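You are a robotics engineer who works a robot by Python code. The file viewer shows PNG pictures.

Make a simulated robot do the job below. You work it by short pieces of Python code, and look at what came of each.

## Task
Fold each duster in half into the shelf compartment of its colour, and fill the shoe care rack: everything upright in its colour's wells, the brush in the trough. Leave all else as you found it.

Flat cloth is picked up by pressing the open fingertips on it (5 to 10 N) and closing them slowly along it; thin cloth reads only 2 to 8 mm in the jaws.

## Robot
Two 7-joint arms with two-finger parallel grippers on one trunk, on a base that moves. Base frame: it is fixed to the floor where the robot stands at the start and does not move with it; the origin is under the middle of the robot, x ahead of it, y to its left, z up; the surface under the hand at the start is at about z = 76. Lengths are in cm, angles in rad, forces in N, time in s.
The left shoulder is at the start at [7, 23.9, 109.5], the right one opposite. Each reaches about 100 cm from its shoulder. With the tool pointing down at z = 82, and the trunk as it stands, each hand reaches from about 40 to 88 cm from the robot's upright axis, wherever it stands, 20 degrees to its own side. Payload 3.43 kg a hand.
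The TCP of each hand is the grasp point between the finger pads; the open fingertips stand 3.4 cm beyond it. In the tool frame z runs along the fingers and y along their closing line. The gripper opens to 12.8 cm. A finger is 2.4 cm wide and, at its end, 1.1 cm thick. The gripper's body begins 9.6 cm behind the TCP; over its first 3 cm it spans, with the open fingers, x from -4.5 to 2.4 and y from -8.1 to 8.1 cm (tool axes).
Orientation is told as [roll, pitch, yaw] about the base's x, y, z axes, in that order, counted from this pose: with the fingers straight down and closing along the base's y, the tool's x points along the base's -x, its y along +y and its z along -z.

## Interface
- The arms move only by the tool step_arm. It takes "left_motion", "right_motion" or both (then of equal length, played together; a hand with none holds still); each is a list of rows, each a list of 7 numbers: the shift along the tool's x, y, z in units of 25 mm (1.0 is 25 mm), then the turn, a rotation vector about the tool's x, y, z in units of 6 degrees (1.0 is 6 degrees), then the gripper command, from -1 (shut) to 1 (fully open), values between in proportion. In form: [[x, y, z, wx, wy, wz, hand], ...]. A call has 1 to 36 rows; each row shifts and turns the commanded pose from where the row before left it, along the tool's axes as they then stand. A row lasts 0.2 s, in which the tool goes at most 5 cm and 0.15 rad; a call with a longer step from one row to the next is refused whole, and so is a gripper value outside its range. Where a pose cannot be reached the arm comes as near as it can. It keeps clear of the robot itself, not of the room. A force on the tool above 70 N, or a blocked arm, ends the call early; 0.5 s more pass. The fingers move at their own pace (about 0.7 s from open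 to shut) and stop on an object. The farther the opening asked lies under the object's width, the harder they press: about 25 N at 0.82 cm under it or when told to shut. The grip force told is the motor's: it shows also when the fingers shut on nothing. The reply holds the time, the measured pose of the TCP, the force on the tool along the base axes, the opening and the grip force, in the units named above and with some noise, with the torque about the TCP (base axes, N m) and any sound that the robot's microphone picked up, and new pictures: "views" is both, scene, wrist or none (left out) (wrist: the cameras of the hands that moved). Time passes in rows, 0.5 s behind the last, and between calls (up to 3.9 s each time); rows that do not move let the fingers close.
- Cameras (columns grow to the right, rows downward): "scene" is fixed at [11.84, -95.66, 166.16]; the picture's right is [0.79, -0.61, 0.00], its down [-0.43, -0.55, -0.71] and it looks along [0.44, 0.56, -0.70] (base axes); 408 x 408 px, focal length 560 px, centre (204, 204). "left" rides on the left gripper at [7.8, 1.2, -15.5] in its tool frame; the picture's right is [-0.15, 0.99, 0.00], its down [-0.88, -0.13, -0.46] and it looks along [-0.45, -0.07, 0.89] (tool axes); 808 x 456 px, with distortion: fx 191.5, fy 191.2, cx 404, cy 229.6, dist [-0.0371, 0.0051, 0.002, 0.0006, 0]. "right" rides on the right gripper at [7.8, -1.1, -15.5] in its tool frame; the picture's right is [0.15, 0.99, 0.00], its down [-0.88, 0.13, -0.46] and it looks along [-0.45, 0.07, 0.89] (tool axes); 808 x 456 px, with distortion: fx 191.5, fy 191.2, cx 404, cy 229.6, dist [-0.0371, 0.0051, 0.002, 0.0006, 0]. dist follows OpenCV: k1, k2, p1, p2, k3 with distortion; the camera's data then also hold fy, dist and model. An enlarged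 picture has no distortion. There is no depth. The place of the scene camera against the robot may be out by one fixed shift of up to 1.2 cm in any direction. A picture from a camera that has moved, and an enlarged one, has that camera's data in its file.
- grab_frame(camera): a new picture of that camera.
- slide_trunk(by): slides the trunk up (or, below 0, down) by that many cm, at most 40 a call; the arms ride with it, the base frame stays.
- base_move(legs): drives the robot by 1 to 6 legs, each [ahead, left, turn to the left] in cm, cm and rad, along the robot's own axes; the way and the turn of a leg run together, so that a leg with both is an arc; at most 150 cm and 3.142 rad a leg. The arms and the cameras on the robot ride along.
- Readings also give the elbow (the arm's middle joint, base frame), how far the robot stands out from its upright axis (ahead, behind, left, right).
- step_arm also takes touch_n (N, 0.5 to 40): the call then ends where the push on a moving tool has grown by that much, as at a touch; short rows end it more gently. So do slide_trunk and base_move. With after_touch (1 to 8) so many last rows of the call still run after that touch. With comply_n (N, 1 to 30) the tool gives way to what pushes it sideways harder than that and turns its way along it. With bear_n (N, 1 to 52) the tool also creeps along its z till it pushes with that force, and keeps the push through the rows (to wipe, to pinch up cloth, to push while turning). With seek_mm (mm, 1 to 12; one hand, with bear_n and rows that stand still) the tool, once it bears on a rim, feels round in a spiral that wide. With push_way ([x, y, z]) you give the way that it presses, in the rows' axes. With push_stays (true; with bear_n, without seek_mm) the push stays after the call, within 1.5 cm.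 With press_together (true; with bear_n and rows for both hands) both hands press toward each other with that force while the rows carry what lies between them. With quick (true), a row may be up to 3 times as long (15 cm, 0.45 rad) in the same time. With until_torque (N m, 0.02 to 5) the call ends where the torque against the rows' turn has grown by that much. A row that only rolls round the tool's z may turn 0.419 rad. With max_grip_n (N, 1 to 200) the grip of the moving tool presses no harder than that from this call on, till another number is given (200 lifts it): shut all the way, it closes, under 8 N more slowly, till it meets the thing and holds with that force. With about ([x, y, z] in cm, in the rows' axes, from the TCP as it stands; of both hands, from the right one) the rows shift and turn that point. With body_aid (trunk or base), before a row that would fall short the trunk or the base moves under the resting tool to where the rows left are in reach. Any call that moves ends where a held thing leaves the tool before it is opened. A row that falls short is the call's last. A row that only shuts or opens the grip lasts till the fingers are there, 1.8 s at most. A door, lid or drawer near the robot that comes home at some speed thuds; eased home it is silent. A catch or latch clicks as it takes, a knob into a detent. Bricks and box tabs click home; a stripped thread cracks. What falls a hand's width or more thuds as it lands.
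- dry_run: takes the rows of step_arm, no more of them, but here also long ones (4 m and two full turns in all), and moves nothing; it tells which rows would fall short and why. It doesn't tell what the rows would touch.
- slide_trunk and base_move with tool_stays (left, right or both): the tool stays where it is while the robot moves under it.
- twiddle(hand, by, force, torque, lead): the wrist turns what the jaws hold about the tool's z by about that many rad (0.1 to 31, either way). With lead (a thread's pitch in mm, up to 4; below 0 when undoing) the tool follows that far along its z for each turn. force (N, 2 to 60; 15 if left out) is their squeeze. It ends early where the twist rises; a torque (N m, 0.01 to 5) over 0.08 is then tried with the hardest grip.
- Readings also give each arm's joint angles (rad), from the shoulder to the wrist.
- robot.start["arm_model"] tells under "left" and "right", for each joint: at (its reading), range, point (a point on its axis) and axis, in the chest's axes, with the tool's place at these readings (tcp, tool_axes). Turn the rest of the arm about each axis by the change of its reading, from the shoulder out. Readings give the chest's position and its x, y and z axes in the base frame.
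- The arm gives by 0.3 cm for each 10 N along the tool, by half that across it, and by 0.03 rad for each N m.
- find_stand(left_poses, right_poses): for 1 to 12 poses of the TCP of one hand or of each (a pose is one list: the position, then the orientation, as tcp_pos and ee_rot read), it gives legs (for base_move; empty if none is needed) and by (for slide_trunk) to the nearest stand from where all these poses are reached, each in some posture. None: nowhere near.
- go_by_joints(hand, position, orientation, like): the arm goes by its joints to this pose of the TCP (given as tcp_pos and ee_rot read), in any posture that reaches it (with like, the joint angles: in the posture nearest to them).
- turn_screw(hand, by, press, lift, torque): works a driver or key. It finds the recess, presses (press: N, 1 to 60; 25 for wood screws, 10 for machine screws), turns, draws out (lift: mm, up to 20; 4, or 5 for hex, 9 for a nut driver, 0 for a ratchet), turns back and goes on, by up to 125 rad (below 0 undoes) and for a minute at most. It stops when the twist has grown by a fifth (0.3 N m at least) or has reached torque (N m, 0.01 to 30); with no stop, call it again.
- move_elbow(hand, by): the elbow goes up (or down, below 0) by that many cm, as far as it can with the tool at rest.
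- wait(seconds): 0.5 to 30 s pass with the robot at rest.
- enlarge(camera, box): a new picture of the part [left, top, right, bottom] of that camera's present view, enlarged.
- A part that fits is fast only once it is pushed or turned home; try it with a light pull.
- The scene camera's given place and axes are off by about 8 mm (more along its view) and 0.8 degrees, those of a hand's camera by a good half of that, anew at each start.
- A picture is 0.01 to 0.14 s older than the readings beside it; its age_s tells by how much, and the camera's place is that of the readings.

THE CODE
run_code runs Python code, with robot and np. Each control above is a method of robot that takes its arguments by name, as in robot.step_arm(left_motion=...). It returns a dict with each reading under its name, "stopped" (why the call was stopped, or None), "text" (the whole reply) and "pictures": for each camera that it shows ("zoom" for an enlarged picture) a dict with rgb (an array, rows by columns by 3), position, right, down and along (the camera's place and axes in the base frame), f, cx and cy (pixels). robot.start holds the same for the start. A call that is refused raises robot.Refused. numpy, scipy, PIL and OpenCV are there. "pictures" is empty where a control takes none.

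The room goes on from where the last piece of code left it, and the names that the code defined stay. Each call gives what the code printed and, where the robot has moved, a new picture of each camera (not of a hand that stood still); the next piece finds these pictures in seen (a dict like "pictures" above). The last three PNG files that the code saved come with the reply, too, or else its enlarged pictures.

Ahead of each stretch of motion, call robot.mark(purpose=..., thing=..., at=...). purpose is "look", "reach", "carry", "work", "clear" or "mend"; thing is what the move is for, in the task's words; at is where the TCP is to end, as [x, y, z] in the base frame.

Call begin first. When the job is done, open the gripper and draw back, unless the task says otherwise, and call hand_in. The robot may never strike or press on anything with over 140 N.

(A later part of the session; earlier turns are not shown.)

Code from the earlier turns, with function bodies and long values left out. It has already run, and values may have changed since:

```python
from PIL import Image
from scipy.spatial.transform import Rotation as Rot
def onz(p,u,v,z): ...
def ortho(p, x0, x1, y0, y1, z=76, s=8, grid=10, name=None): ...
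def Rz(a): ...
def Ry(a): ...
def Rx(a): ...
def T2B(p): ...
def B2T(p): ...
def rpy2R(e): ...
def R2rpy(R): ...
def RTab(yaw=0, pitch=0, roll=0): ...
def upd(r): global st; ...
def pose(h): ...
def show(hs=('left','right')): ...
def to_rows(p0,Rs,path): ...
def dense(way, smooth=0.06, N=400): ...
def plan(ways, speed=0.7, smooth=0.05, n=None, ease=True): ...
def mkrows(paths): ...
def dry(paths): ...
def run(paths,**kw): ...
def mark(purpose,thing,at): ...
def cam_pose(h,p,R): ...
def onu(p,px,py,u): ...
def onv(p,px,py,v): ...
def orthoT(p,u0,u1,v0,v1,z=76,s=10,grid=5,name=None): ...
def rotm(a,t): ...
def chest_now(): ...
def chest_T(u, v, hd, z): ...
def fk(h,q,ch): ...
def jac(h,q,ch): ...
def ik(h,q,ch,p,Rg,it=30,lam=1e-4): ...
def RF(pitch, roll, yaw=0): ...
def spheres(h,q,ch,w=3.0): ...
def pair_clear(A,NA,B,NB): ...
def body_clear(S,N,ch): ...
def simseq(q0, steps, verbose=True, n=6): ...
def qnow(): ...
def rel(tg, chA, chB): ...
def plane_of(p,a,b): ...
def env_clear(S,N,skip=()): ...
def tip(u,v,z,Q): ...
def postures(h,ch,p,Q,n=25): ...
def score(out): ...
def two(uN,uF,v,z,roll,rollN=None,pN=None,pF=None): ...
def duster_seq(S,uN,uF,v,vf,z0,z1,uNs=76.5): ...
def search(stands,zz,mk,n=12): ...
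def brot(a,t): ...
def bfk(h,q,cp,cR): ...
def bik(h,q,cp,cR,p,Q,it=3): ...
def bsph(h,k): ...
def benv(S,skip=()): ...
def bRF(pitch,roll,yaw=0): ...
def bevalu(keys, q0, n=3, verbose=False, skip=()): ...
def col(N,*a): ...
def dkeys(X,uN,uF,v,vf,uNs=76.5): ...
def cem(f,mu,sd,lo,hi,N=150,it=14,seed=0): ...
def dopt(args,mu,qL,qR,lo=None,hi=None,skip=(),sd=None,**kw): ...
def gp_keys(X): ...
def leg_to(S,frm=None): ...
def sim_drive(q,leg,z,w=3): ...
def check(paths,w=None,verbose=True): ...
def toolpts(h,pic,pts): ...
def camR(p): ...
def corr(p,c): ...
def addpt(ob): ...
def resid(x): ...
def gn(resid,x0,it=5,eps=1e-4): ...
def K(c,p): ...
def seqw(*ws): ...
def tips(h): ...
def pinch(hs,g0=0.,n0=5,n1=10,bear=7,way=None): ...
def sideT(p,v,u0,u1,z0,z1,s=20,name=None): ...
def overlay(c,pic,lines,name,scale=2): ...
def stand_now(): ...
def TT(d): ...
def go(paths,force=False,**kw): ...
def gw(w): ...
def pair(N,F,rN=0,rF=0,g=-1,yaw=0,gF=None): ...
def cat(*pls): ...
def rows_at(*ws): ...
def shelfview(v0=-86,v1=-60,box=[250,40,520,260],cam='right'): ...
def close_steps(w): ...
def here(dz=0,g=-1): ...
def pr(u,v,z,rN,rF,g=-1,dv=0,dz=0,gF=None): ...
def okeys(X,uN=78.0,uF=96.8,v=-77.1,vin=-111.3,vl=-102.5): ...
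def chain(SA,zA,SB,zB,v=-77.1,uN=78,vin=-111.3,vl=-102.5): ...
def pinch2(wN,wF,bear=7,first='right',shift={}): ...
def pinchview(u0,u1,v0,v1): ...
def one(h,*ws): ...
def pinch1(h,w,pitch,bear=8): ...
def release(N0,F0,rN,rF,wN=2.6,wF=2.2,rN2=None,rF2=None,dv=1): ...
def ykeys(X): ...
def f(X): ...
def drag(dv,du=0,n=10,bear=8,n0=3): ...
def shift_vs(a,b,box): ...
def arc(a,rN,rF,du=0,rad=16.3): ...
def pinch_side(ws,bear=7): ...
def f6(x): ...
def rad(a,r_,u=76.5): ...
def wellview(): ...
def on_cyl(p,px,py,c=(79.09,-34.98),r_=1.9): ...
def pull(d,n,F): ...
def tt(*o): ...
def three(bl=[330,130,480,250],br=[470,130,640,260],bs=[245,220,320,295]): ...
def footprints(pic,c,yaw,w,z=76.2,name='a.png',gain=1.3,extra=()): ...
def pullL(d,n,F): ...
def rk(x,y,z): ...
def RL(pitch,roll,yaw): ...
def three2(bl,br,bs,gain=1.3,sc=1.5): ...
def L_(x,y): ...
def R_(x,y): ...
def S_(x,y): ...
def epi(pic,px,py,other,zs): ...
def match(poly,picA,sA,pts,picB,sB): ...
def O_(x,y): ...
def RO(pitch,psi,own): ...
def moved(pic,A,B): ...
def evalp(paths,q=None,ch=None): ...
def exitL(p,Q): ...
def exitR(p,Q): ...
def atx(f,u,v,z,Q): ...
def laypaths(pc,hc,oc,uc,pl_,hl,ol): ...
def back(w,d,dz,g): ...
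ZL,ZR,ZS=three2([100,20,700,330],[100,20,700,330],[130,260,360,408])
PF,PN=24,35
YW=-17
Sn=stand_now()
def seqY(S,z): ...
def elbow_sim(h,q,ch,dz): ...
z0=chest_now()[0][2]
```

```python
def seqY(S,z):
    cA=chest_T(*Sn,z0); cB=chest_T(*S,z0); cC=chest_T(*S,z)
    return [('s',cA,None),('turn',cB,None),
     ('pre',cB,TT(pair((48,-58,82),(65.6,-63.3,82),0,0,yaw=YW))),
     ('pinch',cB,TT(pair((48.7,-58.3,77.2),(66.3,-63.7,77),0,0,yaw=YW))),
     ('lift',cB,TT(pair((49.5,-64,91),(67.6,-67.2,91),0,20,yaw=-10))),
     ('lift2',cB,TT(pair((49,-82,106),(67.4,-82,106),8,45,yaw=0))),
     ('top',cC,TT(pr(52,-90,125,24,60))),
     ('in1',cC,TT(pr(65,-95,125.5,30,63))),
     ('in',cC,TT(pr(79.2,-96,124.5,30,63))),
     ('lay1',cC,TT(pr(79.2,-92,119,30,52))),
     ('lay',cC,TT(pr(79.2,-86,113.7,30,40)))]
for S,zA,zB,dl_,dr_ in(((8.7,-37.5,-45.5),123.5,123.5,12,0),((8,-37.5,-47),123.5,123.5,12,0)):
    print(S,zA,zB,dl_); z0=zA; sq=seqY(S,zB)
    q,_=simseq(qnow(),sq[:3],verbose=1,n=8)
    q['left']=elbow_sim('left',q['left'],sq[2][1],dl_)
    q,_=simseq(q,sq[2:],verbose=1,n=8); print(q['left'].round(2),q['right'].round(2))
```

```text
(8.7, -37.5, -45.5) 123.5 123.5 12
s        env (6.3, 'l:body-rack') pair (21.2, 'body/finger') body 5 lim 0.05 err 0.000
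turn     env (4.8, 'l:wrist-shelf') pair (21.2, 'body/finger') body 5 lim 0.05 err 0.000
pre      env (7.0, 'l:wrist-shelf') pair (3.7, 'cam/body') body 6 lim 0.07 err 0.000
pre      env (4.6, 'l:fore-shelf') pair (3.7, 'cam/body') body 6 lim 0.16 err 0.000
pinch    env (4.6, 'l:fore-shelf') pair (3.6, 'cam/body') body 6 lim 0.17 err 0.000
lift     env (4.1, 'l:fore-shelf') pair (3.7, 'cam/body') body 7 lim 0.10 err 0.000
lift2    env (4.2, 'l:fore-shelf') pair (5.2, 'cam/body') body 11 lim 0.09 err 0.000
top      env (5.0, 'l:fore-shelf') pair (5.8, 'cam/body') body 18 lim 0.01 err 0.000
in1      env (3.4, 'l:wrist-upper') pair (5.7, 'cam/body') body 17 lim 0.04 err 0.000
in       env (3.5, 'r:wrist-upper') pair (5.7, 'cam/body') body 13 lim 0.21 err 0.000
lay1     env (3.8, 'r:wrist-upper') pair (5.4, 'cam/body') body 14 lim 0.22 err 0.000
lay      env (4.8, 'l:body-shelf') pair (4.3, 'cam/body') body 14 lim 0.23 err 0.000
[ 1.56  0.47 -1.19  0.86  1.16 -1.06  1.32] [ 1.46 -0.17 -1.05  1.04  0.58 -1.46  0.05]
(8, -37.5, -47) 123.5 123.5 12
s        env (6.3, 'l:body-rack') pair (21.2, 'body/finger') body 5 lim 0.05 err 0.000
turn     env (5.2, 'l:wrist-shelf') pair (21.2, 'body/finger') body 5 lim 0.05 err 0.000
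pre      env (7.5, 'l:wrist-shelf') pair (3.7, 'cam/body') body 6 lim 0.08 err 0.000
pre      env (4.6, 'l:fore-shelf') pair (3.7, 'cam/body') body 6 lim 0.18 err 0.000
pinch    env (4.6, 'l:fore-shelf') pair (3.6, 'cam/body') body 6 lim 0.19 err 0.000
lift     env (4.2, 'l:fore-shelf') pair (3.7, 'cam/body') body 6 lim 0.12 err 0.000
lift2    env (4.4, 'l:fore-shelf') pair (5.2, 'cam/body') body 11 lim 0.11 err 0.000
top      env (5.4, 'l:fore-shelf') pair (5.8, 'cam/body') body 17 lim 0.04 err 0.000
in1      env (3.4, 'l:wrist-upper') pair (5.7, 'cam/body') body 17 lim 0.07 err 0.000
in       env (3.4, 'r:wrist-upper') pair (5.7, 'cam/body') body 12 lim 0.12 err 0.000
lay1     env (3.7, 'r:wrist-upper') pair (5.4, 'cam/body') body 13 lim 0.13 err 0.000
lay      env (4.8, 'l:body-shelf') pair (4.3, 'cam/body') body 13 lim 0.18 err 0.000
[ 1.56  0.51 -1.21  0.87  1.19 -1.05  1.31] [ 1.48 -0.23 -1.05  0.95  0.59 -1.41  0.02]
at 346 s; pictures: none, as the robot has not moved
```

```python
z0=chest_now()[0][2]
mark('reach','yellow duster',tip(48.7,-58.3,77.2,RF(PN,0,YW))[0])
upd(robot.base_move(legs=[leg_to((8.7,-37.5,-46))])); show(); print(stand_now(),tips('left').round(1),tips('right').round(1))
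g6=gw(6.4)
go(plan(seqw(pair((47.5,-58,83),(65.3,-63.3,83),0,0,g6,yaw=YW),pair((48.6,-58.3,80),(66.2,-63.7,80),0,0,g6,yaw=YW)),speed=.65))
upd(robot.move_elbow(hand='left',by=11)); show(('left',))
pinchview(38,76,-82,-42)
```

```text
t 347.8 stopped: None base [1.66, -38.59, -0.976] chest z 123.61
  left T [ 63.65 -62.91  86.45] rpy [  41.9  -20.9 -161.1] F [0.2 0.2 0.2] w 2.65 gf 0.0 elb [ 72. -16. 116.] q [ 1.27  1.1  -1.83  2.11  0.68 -0.47 -0.41]
  right T [ 38.4  -59.8   86.41] rpy [ 49.5 -18.  -63.7] F [-0.3  0.2  0.5] w 2.59 gf 0.0 elb [ -7. -74.  83.] q [ 0.15  0.35 -0.95  2.46  0.24 -1.32  1.34]
(np.float64(8.335864046167108), np.float64(-37.71547521381401), np.float64(-45.920680804768345)) [ 63.5 -65.4  84.1] [ 41.  -59.3  84.3]
rows 27 env (4.7, 'wrist-shelf', 'left', 0) pair (3.7, 'cam/body', 25) lim 0.06 err 0.0001 {'l': [66.0, -29.0, 99.0], 'r': [13.0, -76.0, 88.0]}
t 353.7 stopped: None base [1.65, -38.59, -0.976] chest z 123.58
  left T [ 65.   -63.22  83.05] rpy [  0.2 -23.7 -17.1] F [-0.2 -0.1 -0.3] w 6.41 gf 0.0 elb [ 66. -29. 100.] q [ 0.8   0.65 -1.09  2.04  0.58 -1.81  1.58]
  right T [ 46.76 -57.8   82.9 ] rpy [ -0.  -34.7 -17. ] F [0.7 0.5 0.5] w 6.4 gf 0.2 elb [ 13. -76.  88.] q [ 0.55  0.06 -1.34  2.14  0.08 -1.81  0.95]
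  tips {'l': [66.3, -63.61, 79.94], 'r': [48.61, -58.37, 80.11]}
t 355.2 stopped: None base [1.65, -38.59, -0.976] chest z 123.59
  left T [ 64.91 -63.3   83.03] rpy [  0.2 -24.  -17. ] F [-0.1 -0.5 -0.3] w 6.41 gf 0.0 elb [ 72. -31. 111.] q [ 1.2   0.72 -1.63  2.04  0.77 -1.56  1.9 ]
at 355 s; pictures: scene, right, left, a.png, b.png, c.png
```

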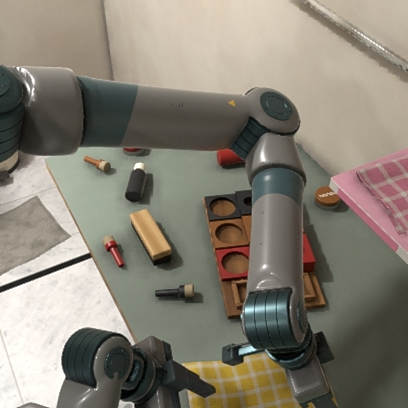

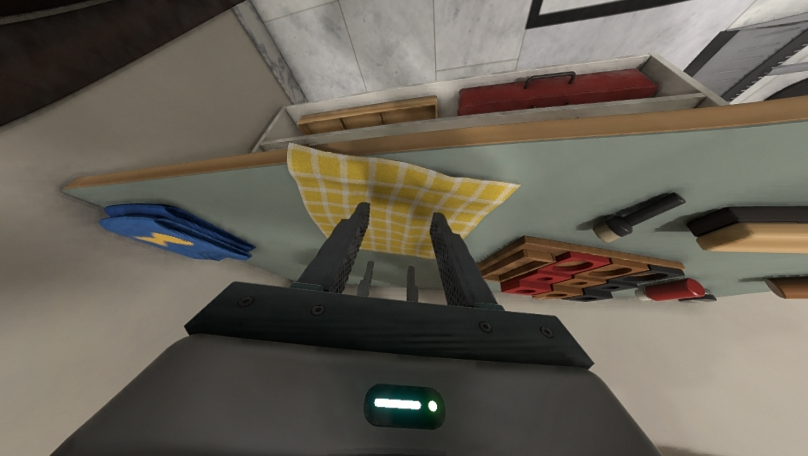

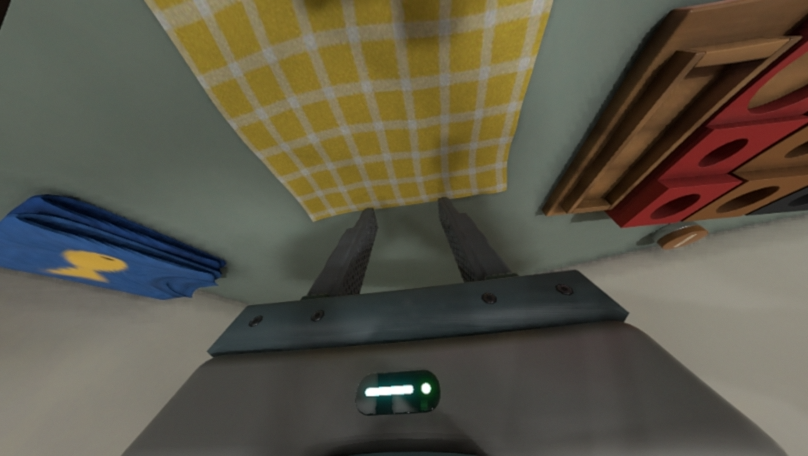

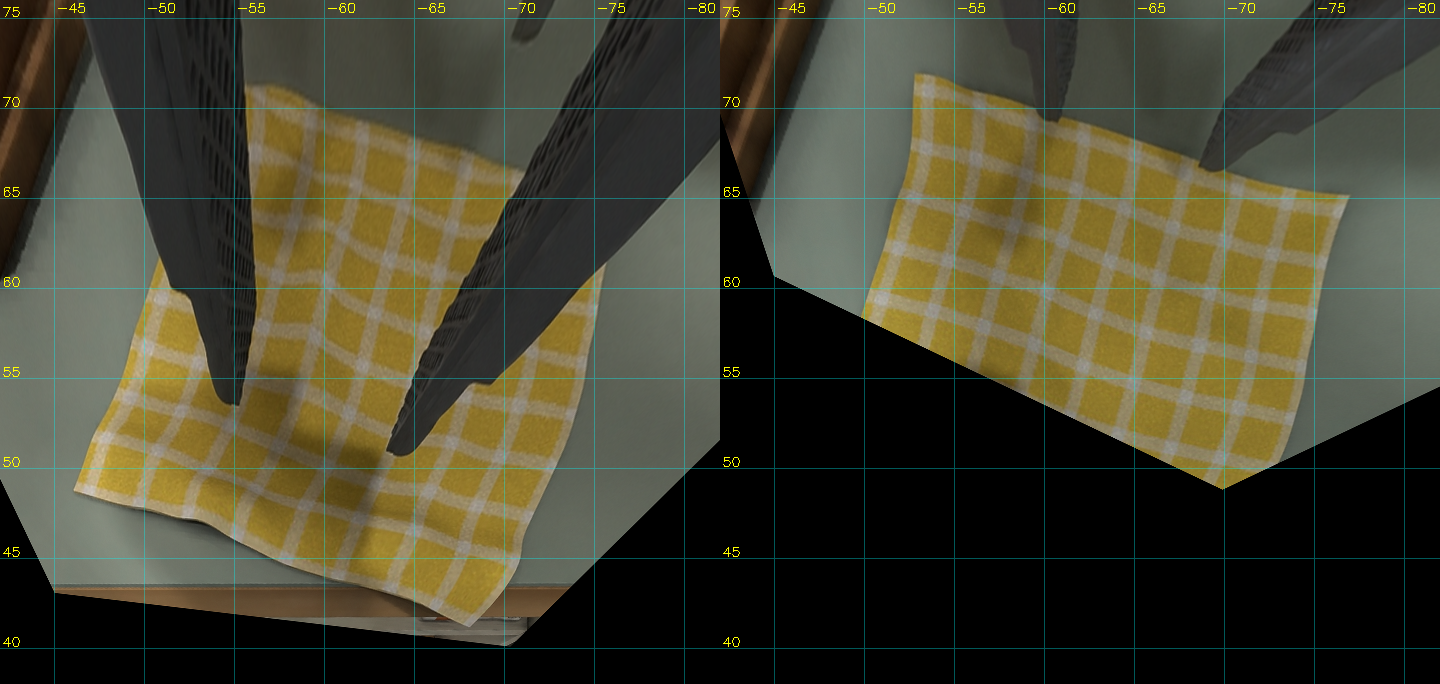

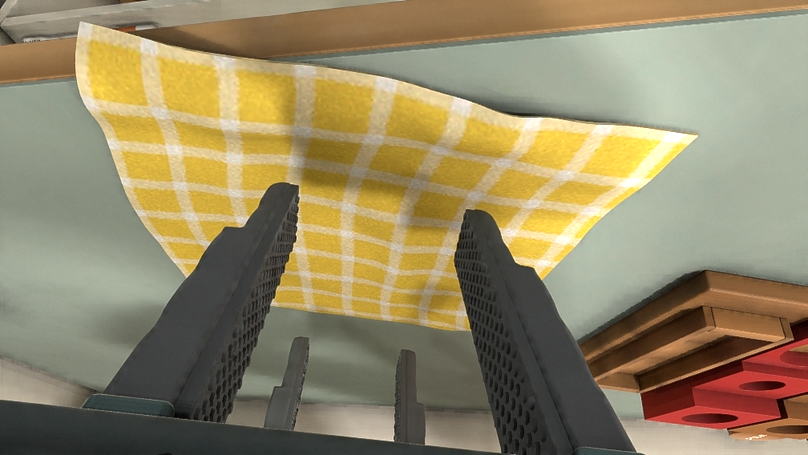

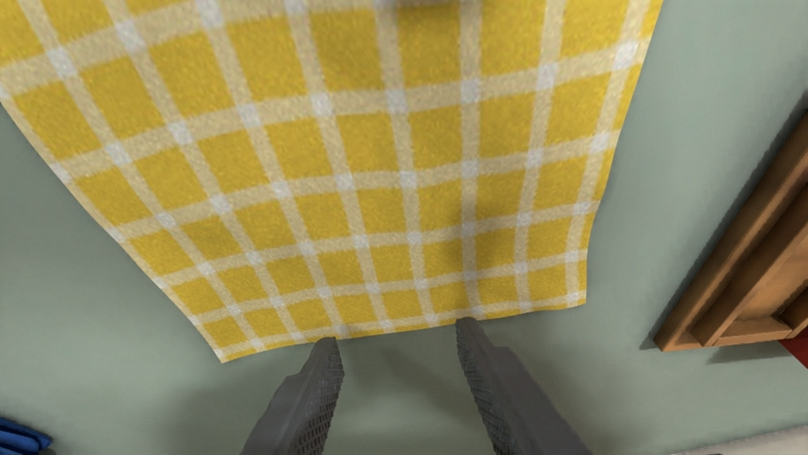

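```python
go(plan(seqw(pair((48.4,-59.15,77.3),(65.95,-64.2,77.05),0,0,g6,yaw=YW)),speed=.35))
mark('work','yellow duster',pose('right')[0])
pinch2(6.4,6.4)
go(rows_at(here(.35),here(.35),here(.35)))
pinchview(38,76,-82,-42)
```

```text
rows 4 env (4.3, 'fore-shelf', 'left', 0) pair (3.5, 'cam/body', 2) lim 0.22 err 0.0001 {'l': [71.0, -32.0, 109.0], 'r': [11.0, -76.0, 87.0]}
t 356.4 stopped: None base [1.65, -38.59, -0.976] chest z 123.61
  left T [ 64.82 -63.7   80.22] rpy [  0.2 -23.9 -17.1] F [ 1.8  0.8 -0.3] w 6.41 gf 0.0 elb [ 71. -32. 109.] q [ 1.16  0.69 -1.66  1.99  0.73 -1.52  1.9 ]
  right T [ 46.54 -58.51  79.99] rpy [ -0.2 -35.2 -17. ] F [ 0.3 -0.8  0.7] w 6.4 gf 0.1 elb [ 11. -77.  87.] q [ 0.53  0.1  -1.37  2.1   0.05 -1.72  0.96]
  tips {'l': [66.14, -64.1, 77.11], 'r': [48.41, -59.09, 77.21]}
t 371.9 stopped: None base [1.65, -38.59, -0.976] chest z 123.59
  left T [ 64.56 -63.86  79.72] rpy [  0.1 -23.9 -16.9] F [1.4 0.6 6.3] w 0.86 gf 3.2 elb [ 71. -32. 109.] q [ 1.15  0.69 -1.66  1.98  0.72 -1.52  1.9 ]
  right T [ 46.45 -58.77  79.63] rpy [ -0.1 -35.3 -17.2] F [-0.2 -3.9  6.1] w 0.75 gf 6.6 elb [ 10. -77.  87.] q [ 0.52  0.12 -1.37  2.09  0.04 -1.7   0.96]
rows 3 env (4.8, 'fore-shelf', 'left', 0) pair (3.6, 'cam/body', 0) lim 0.30 err 0.0001 {'l': [71.0, -32.0, 109.0], 'r': [11.0, -77.0, 87.0]}
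t 373.3 stopped: None base [1.65, -38.59, -0.976] chest z 123.52
  left T [ 64.54 -63.74  79.75] rpy [  0.  -24.2 -16.9] F [-0.6 -0.3  1. ] w 0.28 gf 18.5 elb [ 71. -32. 109.] q [ 1.15  0.69 -1.66  1.99  0.72 -1.52  1.91]
  right T [ 46.76 -58.7   79.54] rpy [ -0.  -35.2 -17.3] F [ 0.4 -0.2  0.3] w 0.22 gf 25.0 elb [ 11. -76.  87.] q [ 0.52  0.11 -1.36  2.09  0.05 -1.7   0.96]
  tips {'l': [65.87, -64.15, 76.65], 'r': [48.63, -59.28, 76.76]}
at 373 s; pictures: scene, right, left, a.png, b.png, c.png
```

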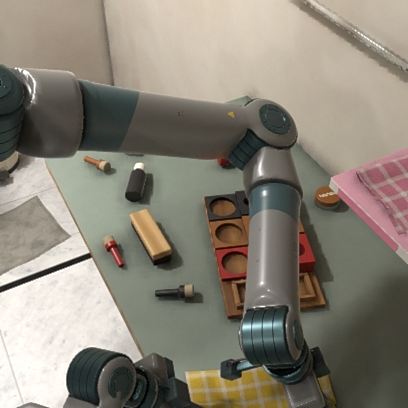

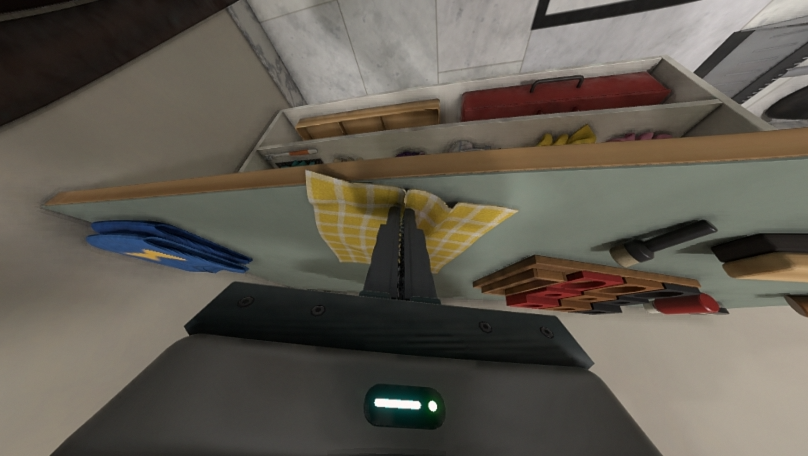

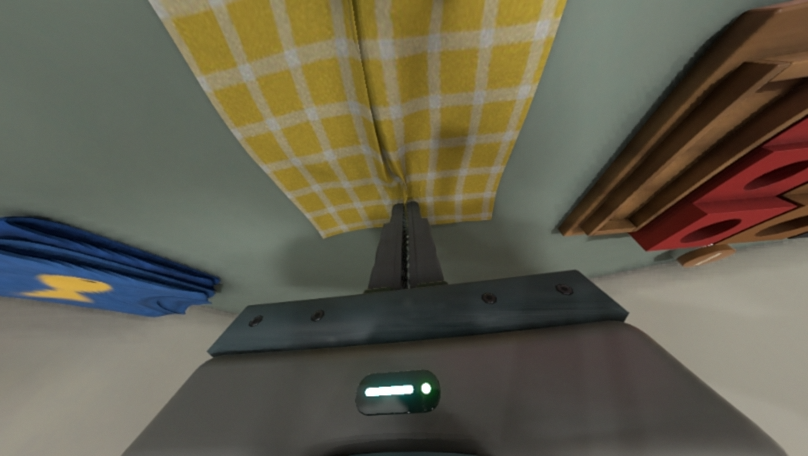

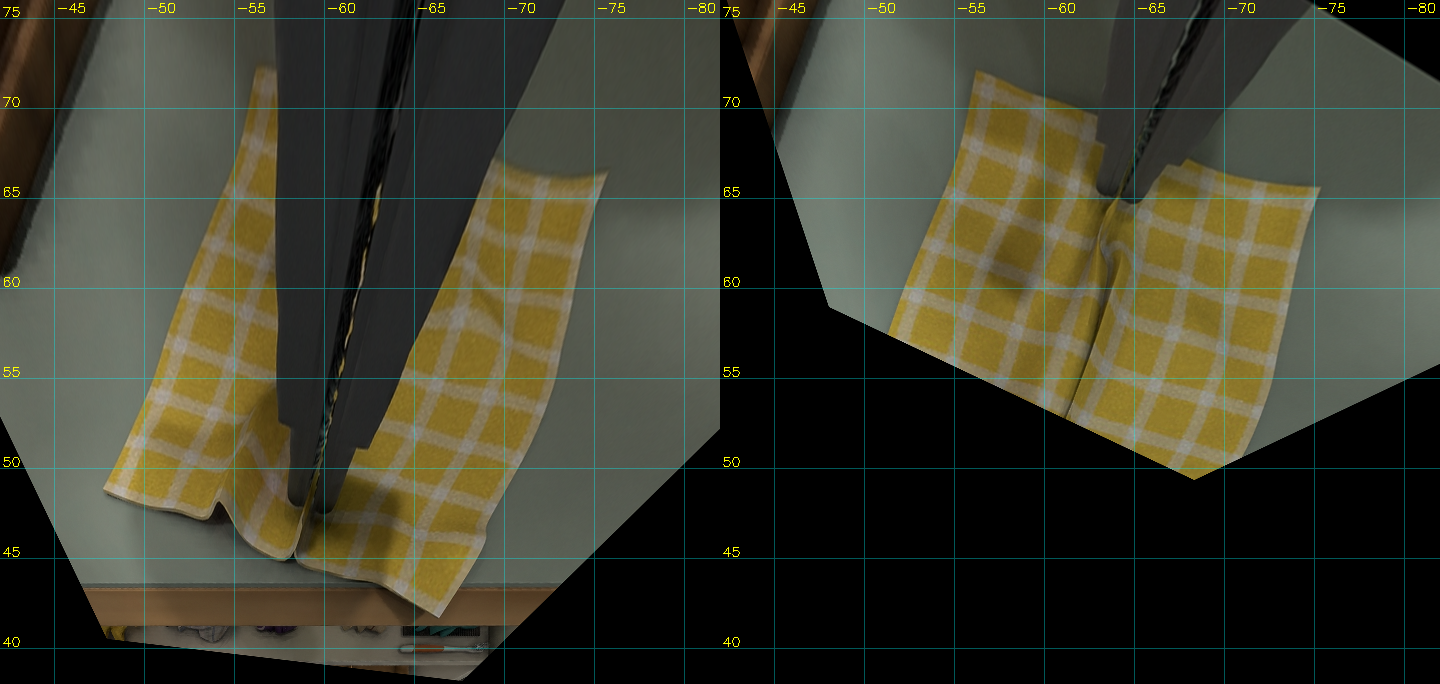

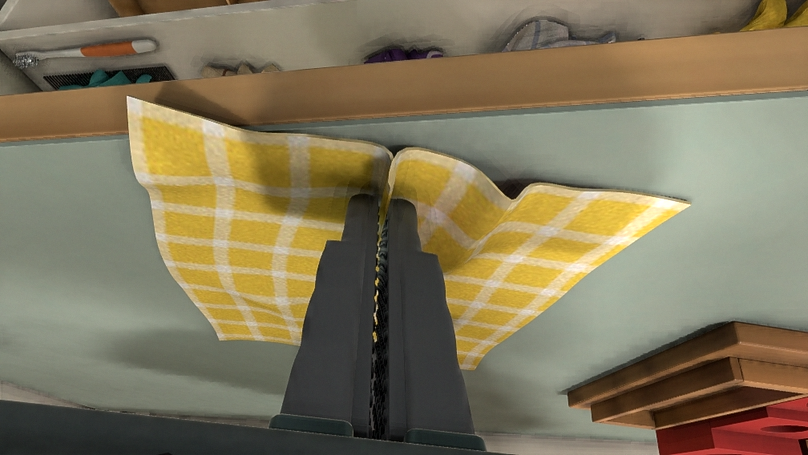

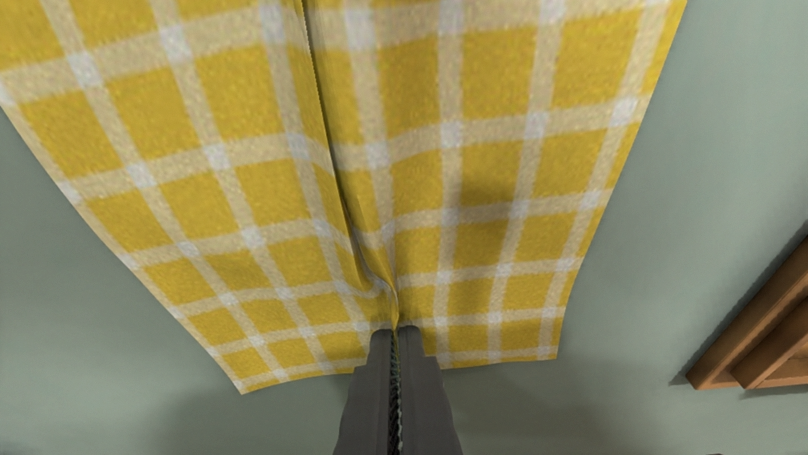

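```python
D=17.95
def pry(u,v,z,yaw,rN,rF,dz=0): return pair((u,v,z),(u+D*np.cos(np.radians(yaw)),v+D*np.sin(np.radians(yaw)),z+dz),rN,rF,yaw=yaw)
mark('carry','yellow duster',pr(52,-90,125,24,60)['right'][0])
W=[pry(48.8,-59.8,83,-15,0,6),pry(49.5,-64,92,-10,0,20),pry(49,-82,106,0,8,45)]
go(plan(seqw(*W),speed=.6,smooth=.06))
ZL,ZR,ZS=three2([100,0,700,330],[100,0,700,330],[200,200,408,408])
```

```text
rows 16 env (4.0, 'fore-shelf', 'left', 3) pair (3.2, 'cam/body', 0) lim 0.05 err 0.0001 {'l': [72.0, -36.0, 116.0], 'r': [14.0, -94.0, 105.0]}
t 377.9 stopped: None base [1.65, -38.59, -0.976] chest z 123.68
  left T [ 65.56 -79.87 108.02] rpy [-47.5 -16.8  16.9] F [ 0.  -0.8 -0.4] w 0.28 gf 17.8 elb [ 72. -36. 116.] q [ 1.34  0.64 -1.27  2.06  0.69 -1.42  2.32]
  right T [ 47.08 -81.59 108.69] rpy [ -9.6 -34.8   5.6] F [-0.  -0.5  0.2] w 0.22 gf 24.7 elb [ 10. -99. 113.] q [ 1.25  0.48 -1.04  2.19  1.02 -1.66  0.64]
  tips {'l': [66.92, -82.08, 105.82], 'r': [49.04, -81.97, 105.94]}
at 378 s; pictures: scene, right, left, a.png, b.png, c.png
```

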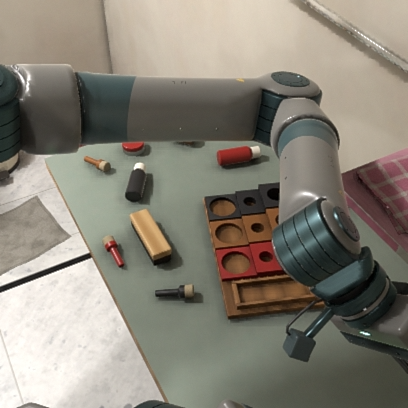

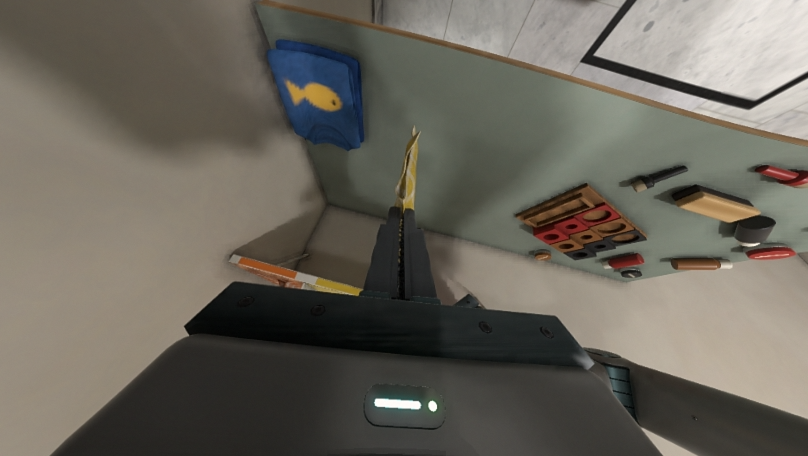

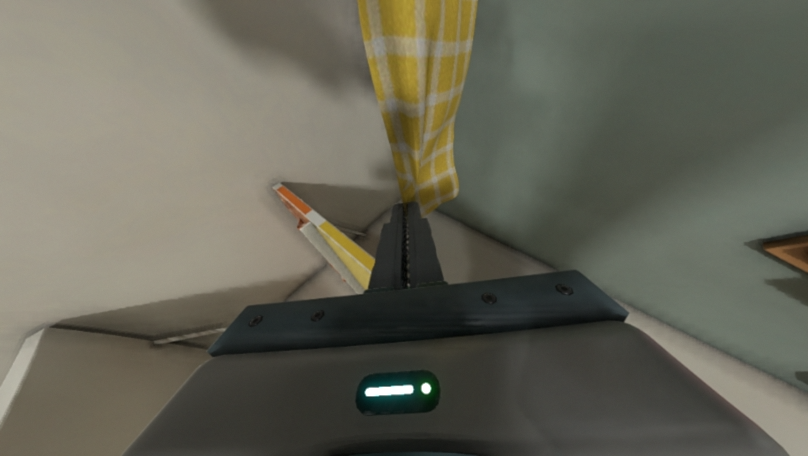

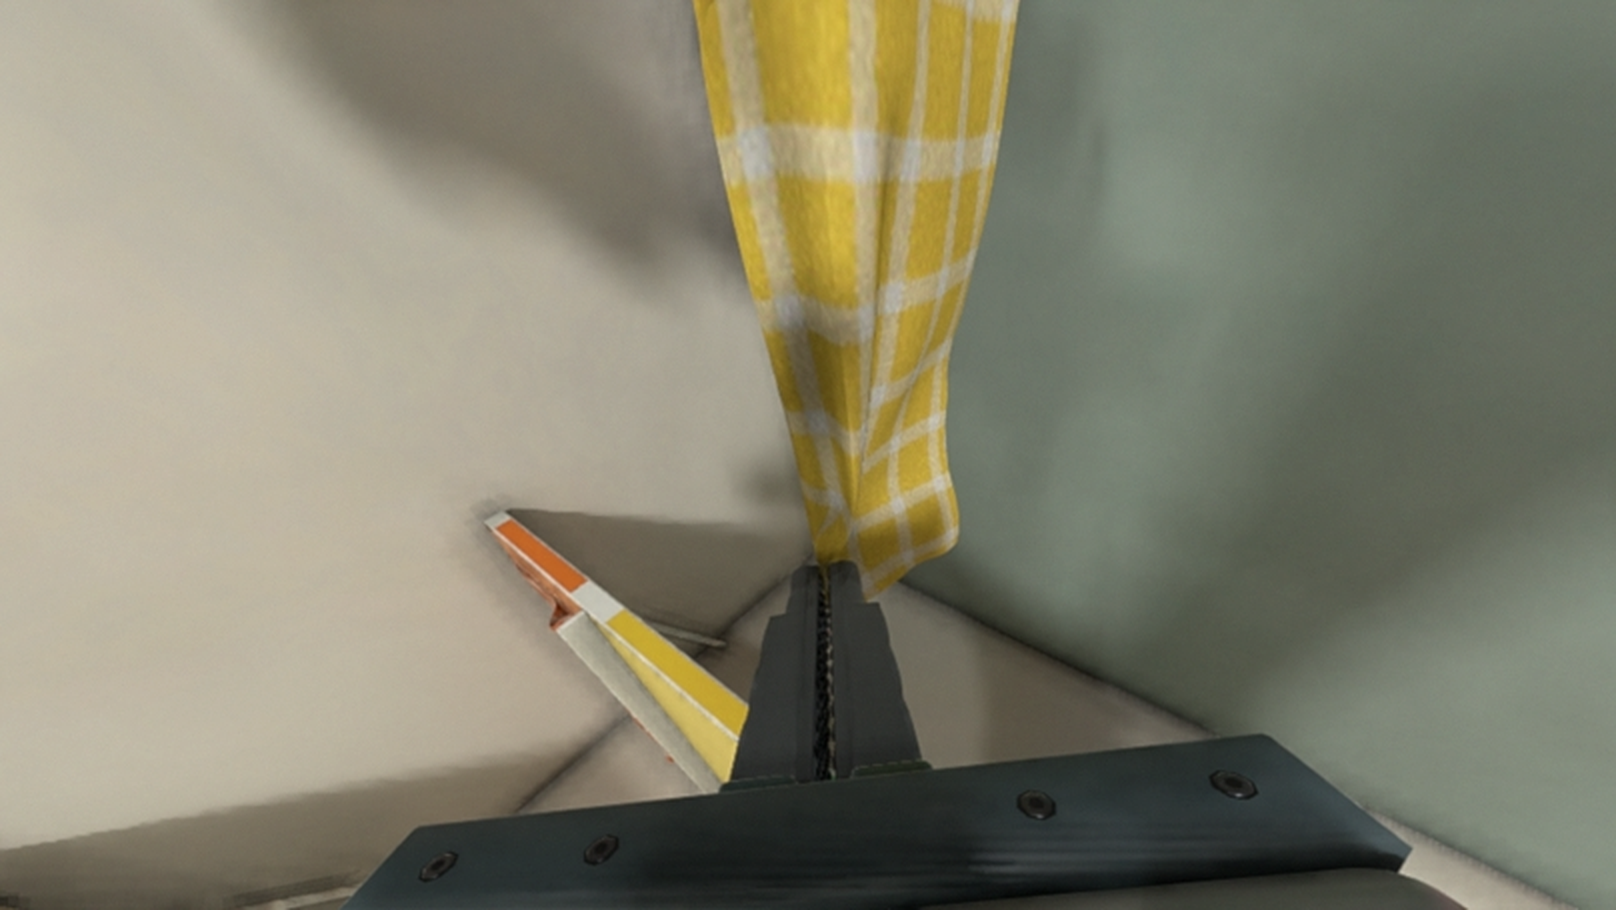

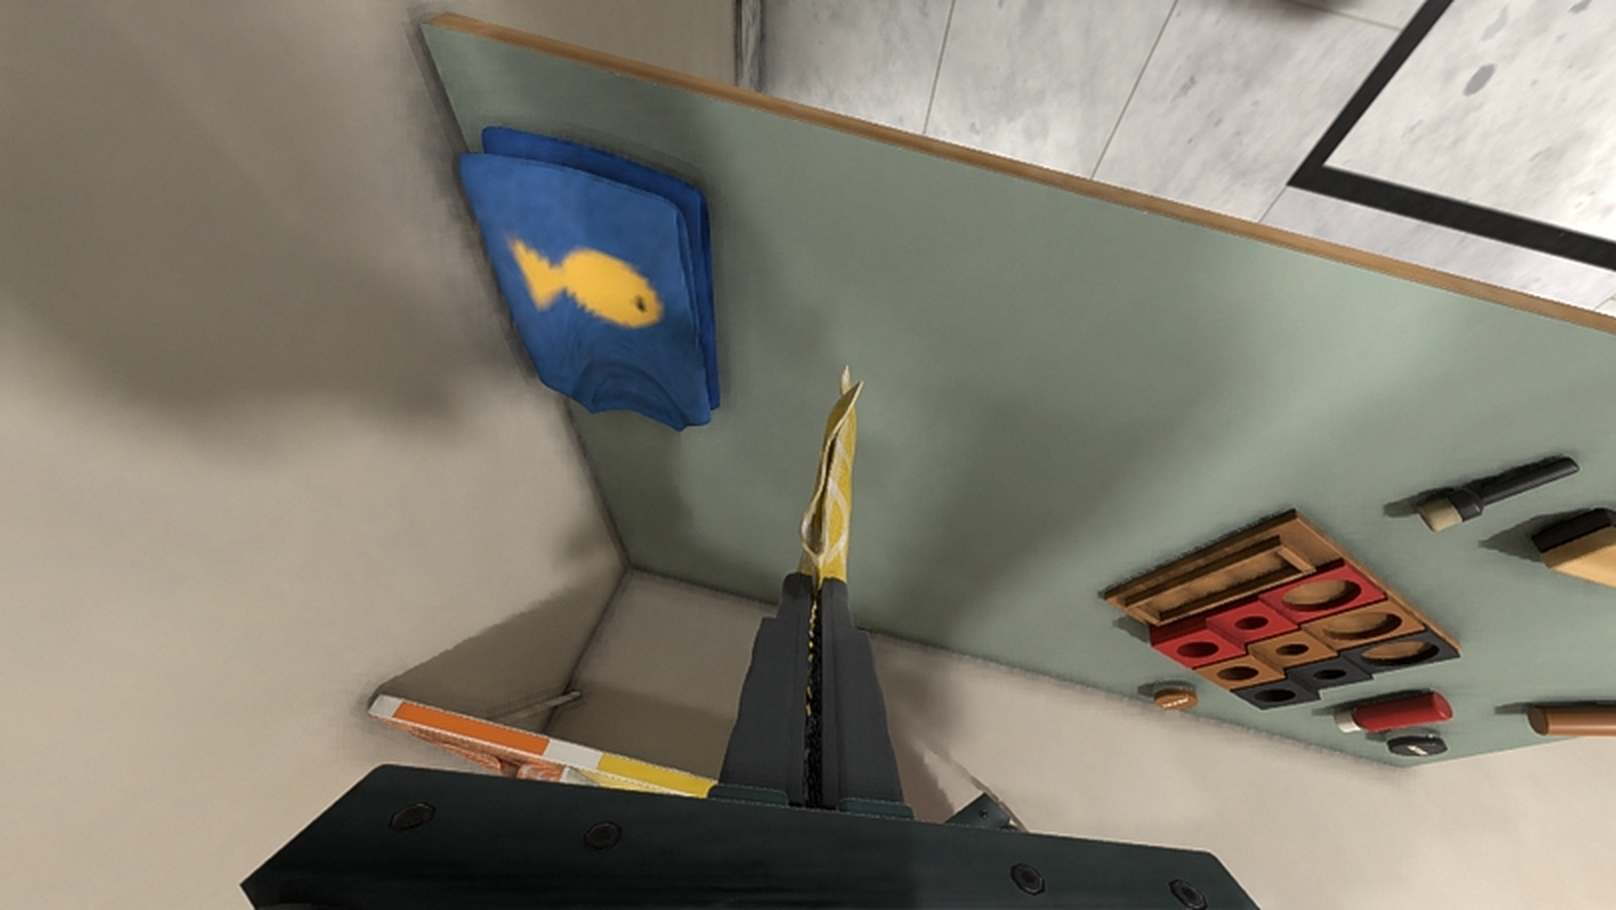

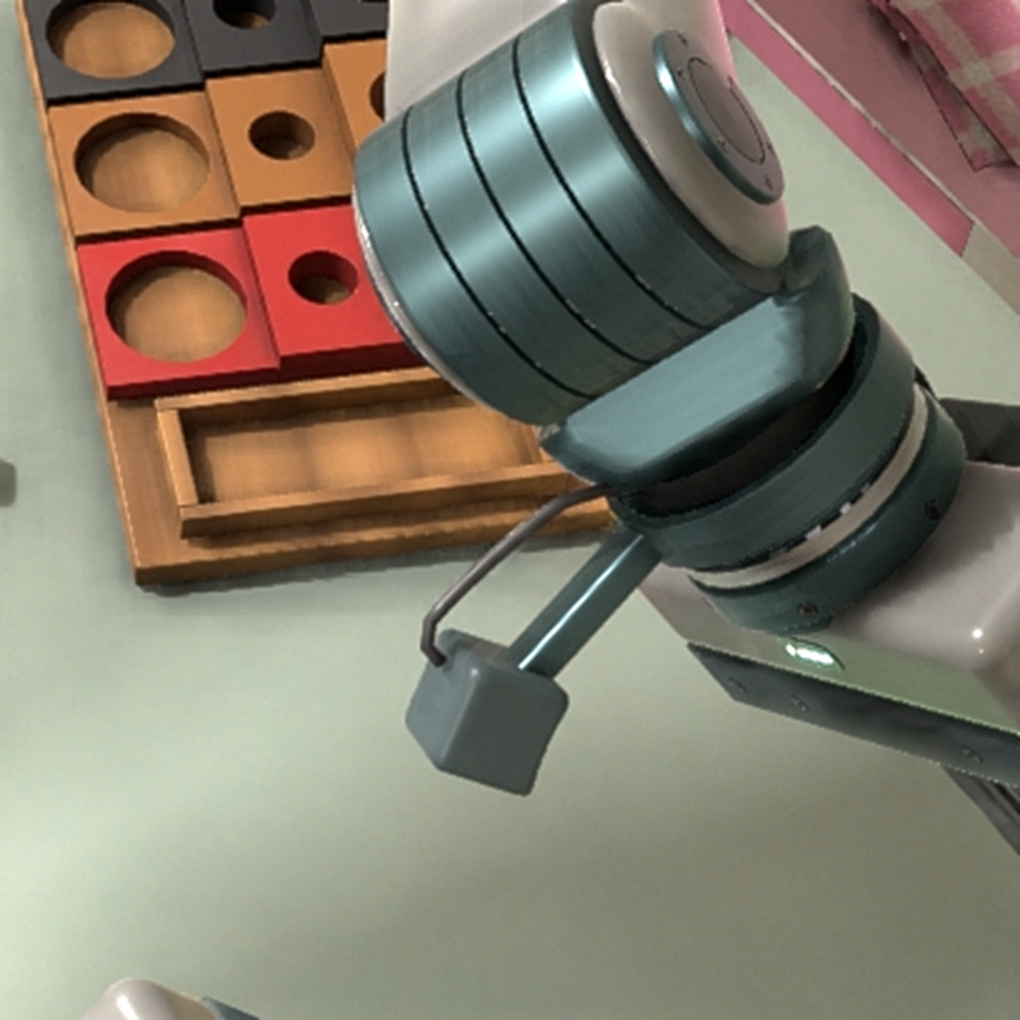

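```python
mark('carry','yellow duster',pr(79.2,-95.5,124.8,30,63)['right'][0])
W=[pr(50,-88,119,18,56),pr(53,-92,125.5,24,61),pr(65,-94,125.6,30,63),pr(79.2,-95.3,124.9,30,63)]
pl=plan(seqw(*W),speed=.6,smooth=.05); r=evalp(pl); q=r.pop('q'); print(r,q)
W2=[pr(79.2,-92,119,30,52),pr(79.2,-86,113.7,30,40)]
pl2=plan(seqw(*W,*W2),speed=.7,smooth=.02); print(robot.dry_run(**mkrows(pl2))['text'])
```

```text
{'env': (3.2, 'flange-upper', 'right', 18), 'pair': (5.2, 'cam/body', 12), 'lim': np.float64(0.24), 'err': np.float64(0.0), 'q6': np.float64(0.78), 'dq': np.float64(0.17), 'body': 13} {'left': array([ 1.58538458,  0.37700078, -1.0613655 ,  0.73858605,  1.19591784,
       -0.77581784,  1.35103578]), 'right': array([ 1.74390658, -0.15893567, -1.14482654,  0.67446788,  0.90561554,
       -1.30828632, -0.16745049])}
every row is in reach
at 378 s; pictures: scene
```

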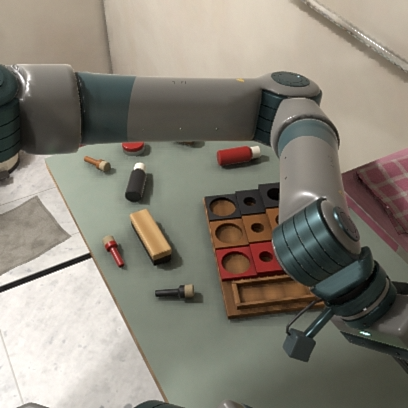

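```python
go(pl)
ZL,ZR,ZS=three2([200,0,600,300],[200,20,600,300],[200,200,408,408],gain=1.7)
```

```text
rows 19 env (3.2, 'flange-upper', 'right', 18) pair (5.2, 'cam/body', 12) lim 0.24 err 0.0001 {'l': [69.0, -46.0, 126.0], 'r': [32.0, -82.0, 132.0]}
t 383.1 stopped: None base [1.65, -38.59, -0.976] chest z 123.73
  left T [ 96.15 -92.32 126.2 ] rpy [-65.2 -10.3  21.8] F [-0.5  0.  -1.2] w 0.28 gf 18.2 elb [ 69. -46. 125.] q [ 1.57  0.4  -1.03  0.79  1.16 -0.79  1.38]
  right T [ 77.14 -93.79 127.38] rpy [-35.2 -29.9  19.5] F [-0.4  0.3  0. ] w 0.22 gf 24.8 elb [ 31. -83. 133.] q [ 1.75 -0.14 -1.17  0.74  0.93 -1.32 -0.13]
  tips {'l': [97.53, -95.09, 124.8], 'r': [79.1, -95.18, 124.97]}
at 383 s; pictures: scene, right, left, a.png, b.png, c.png
```

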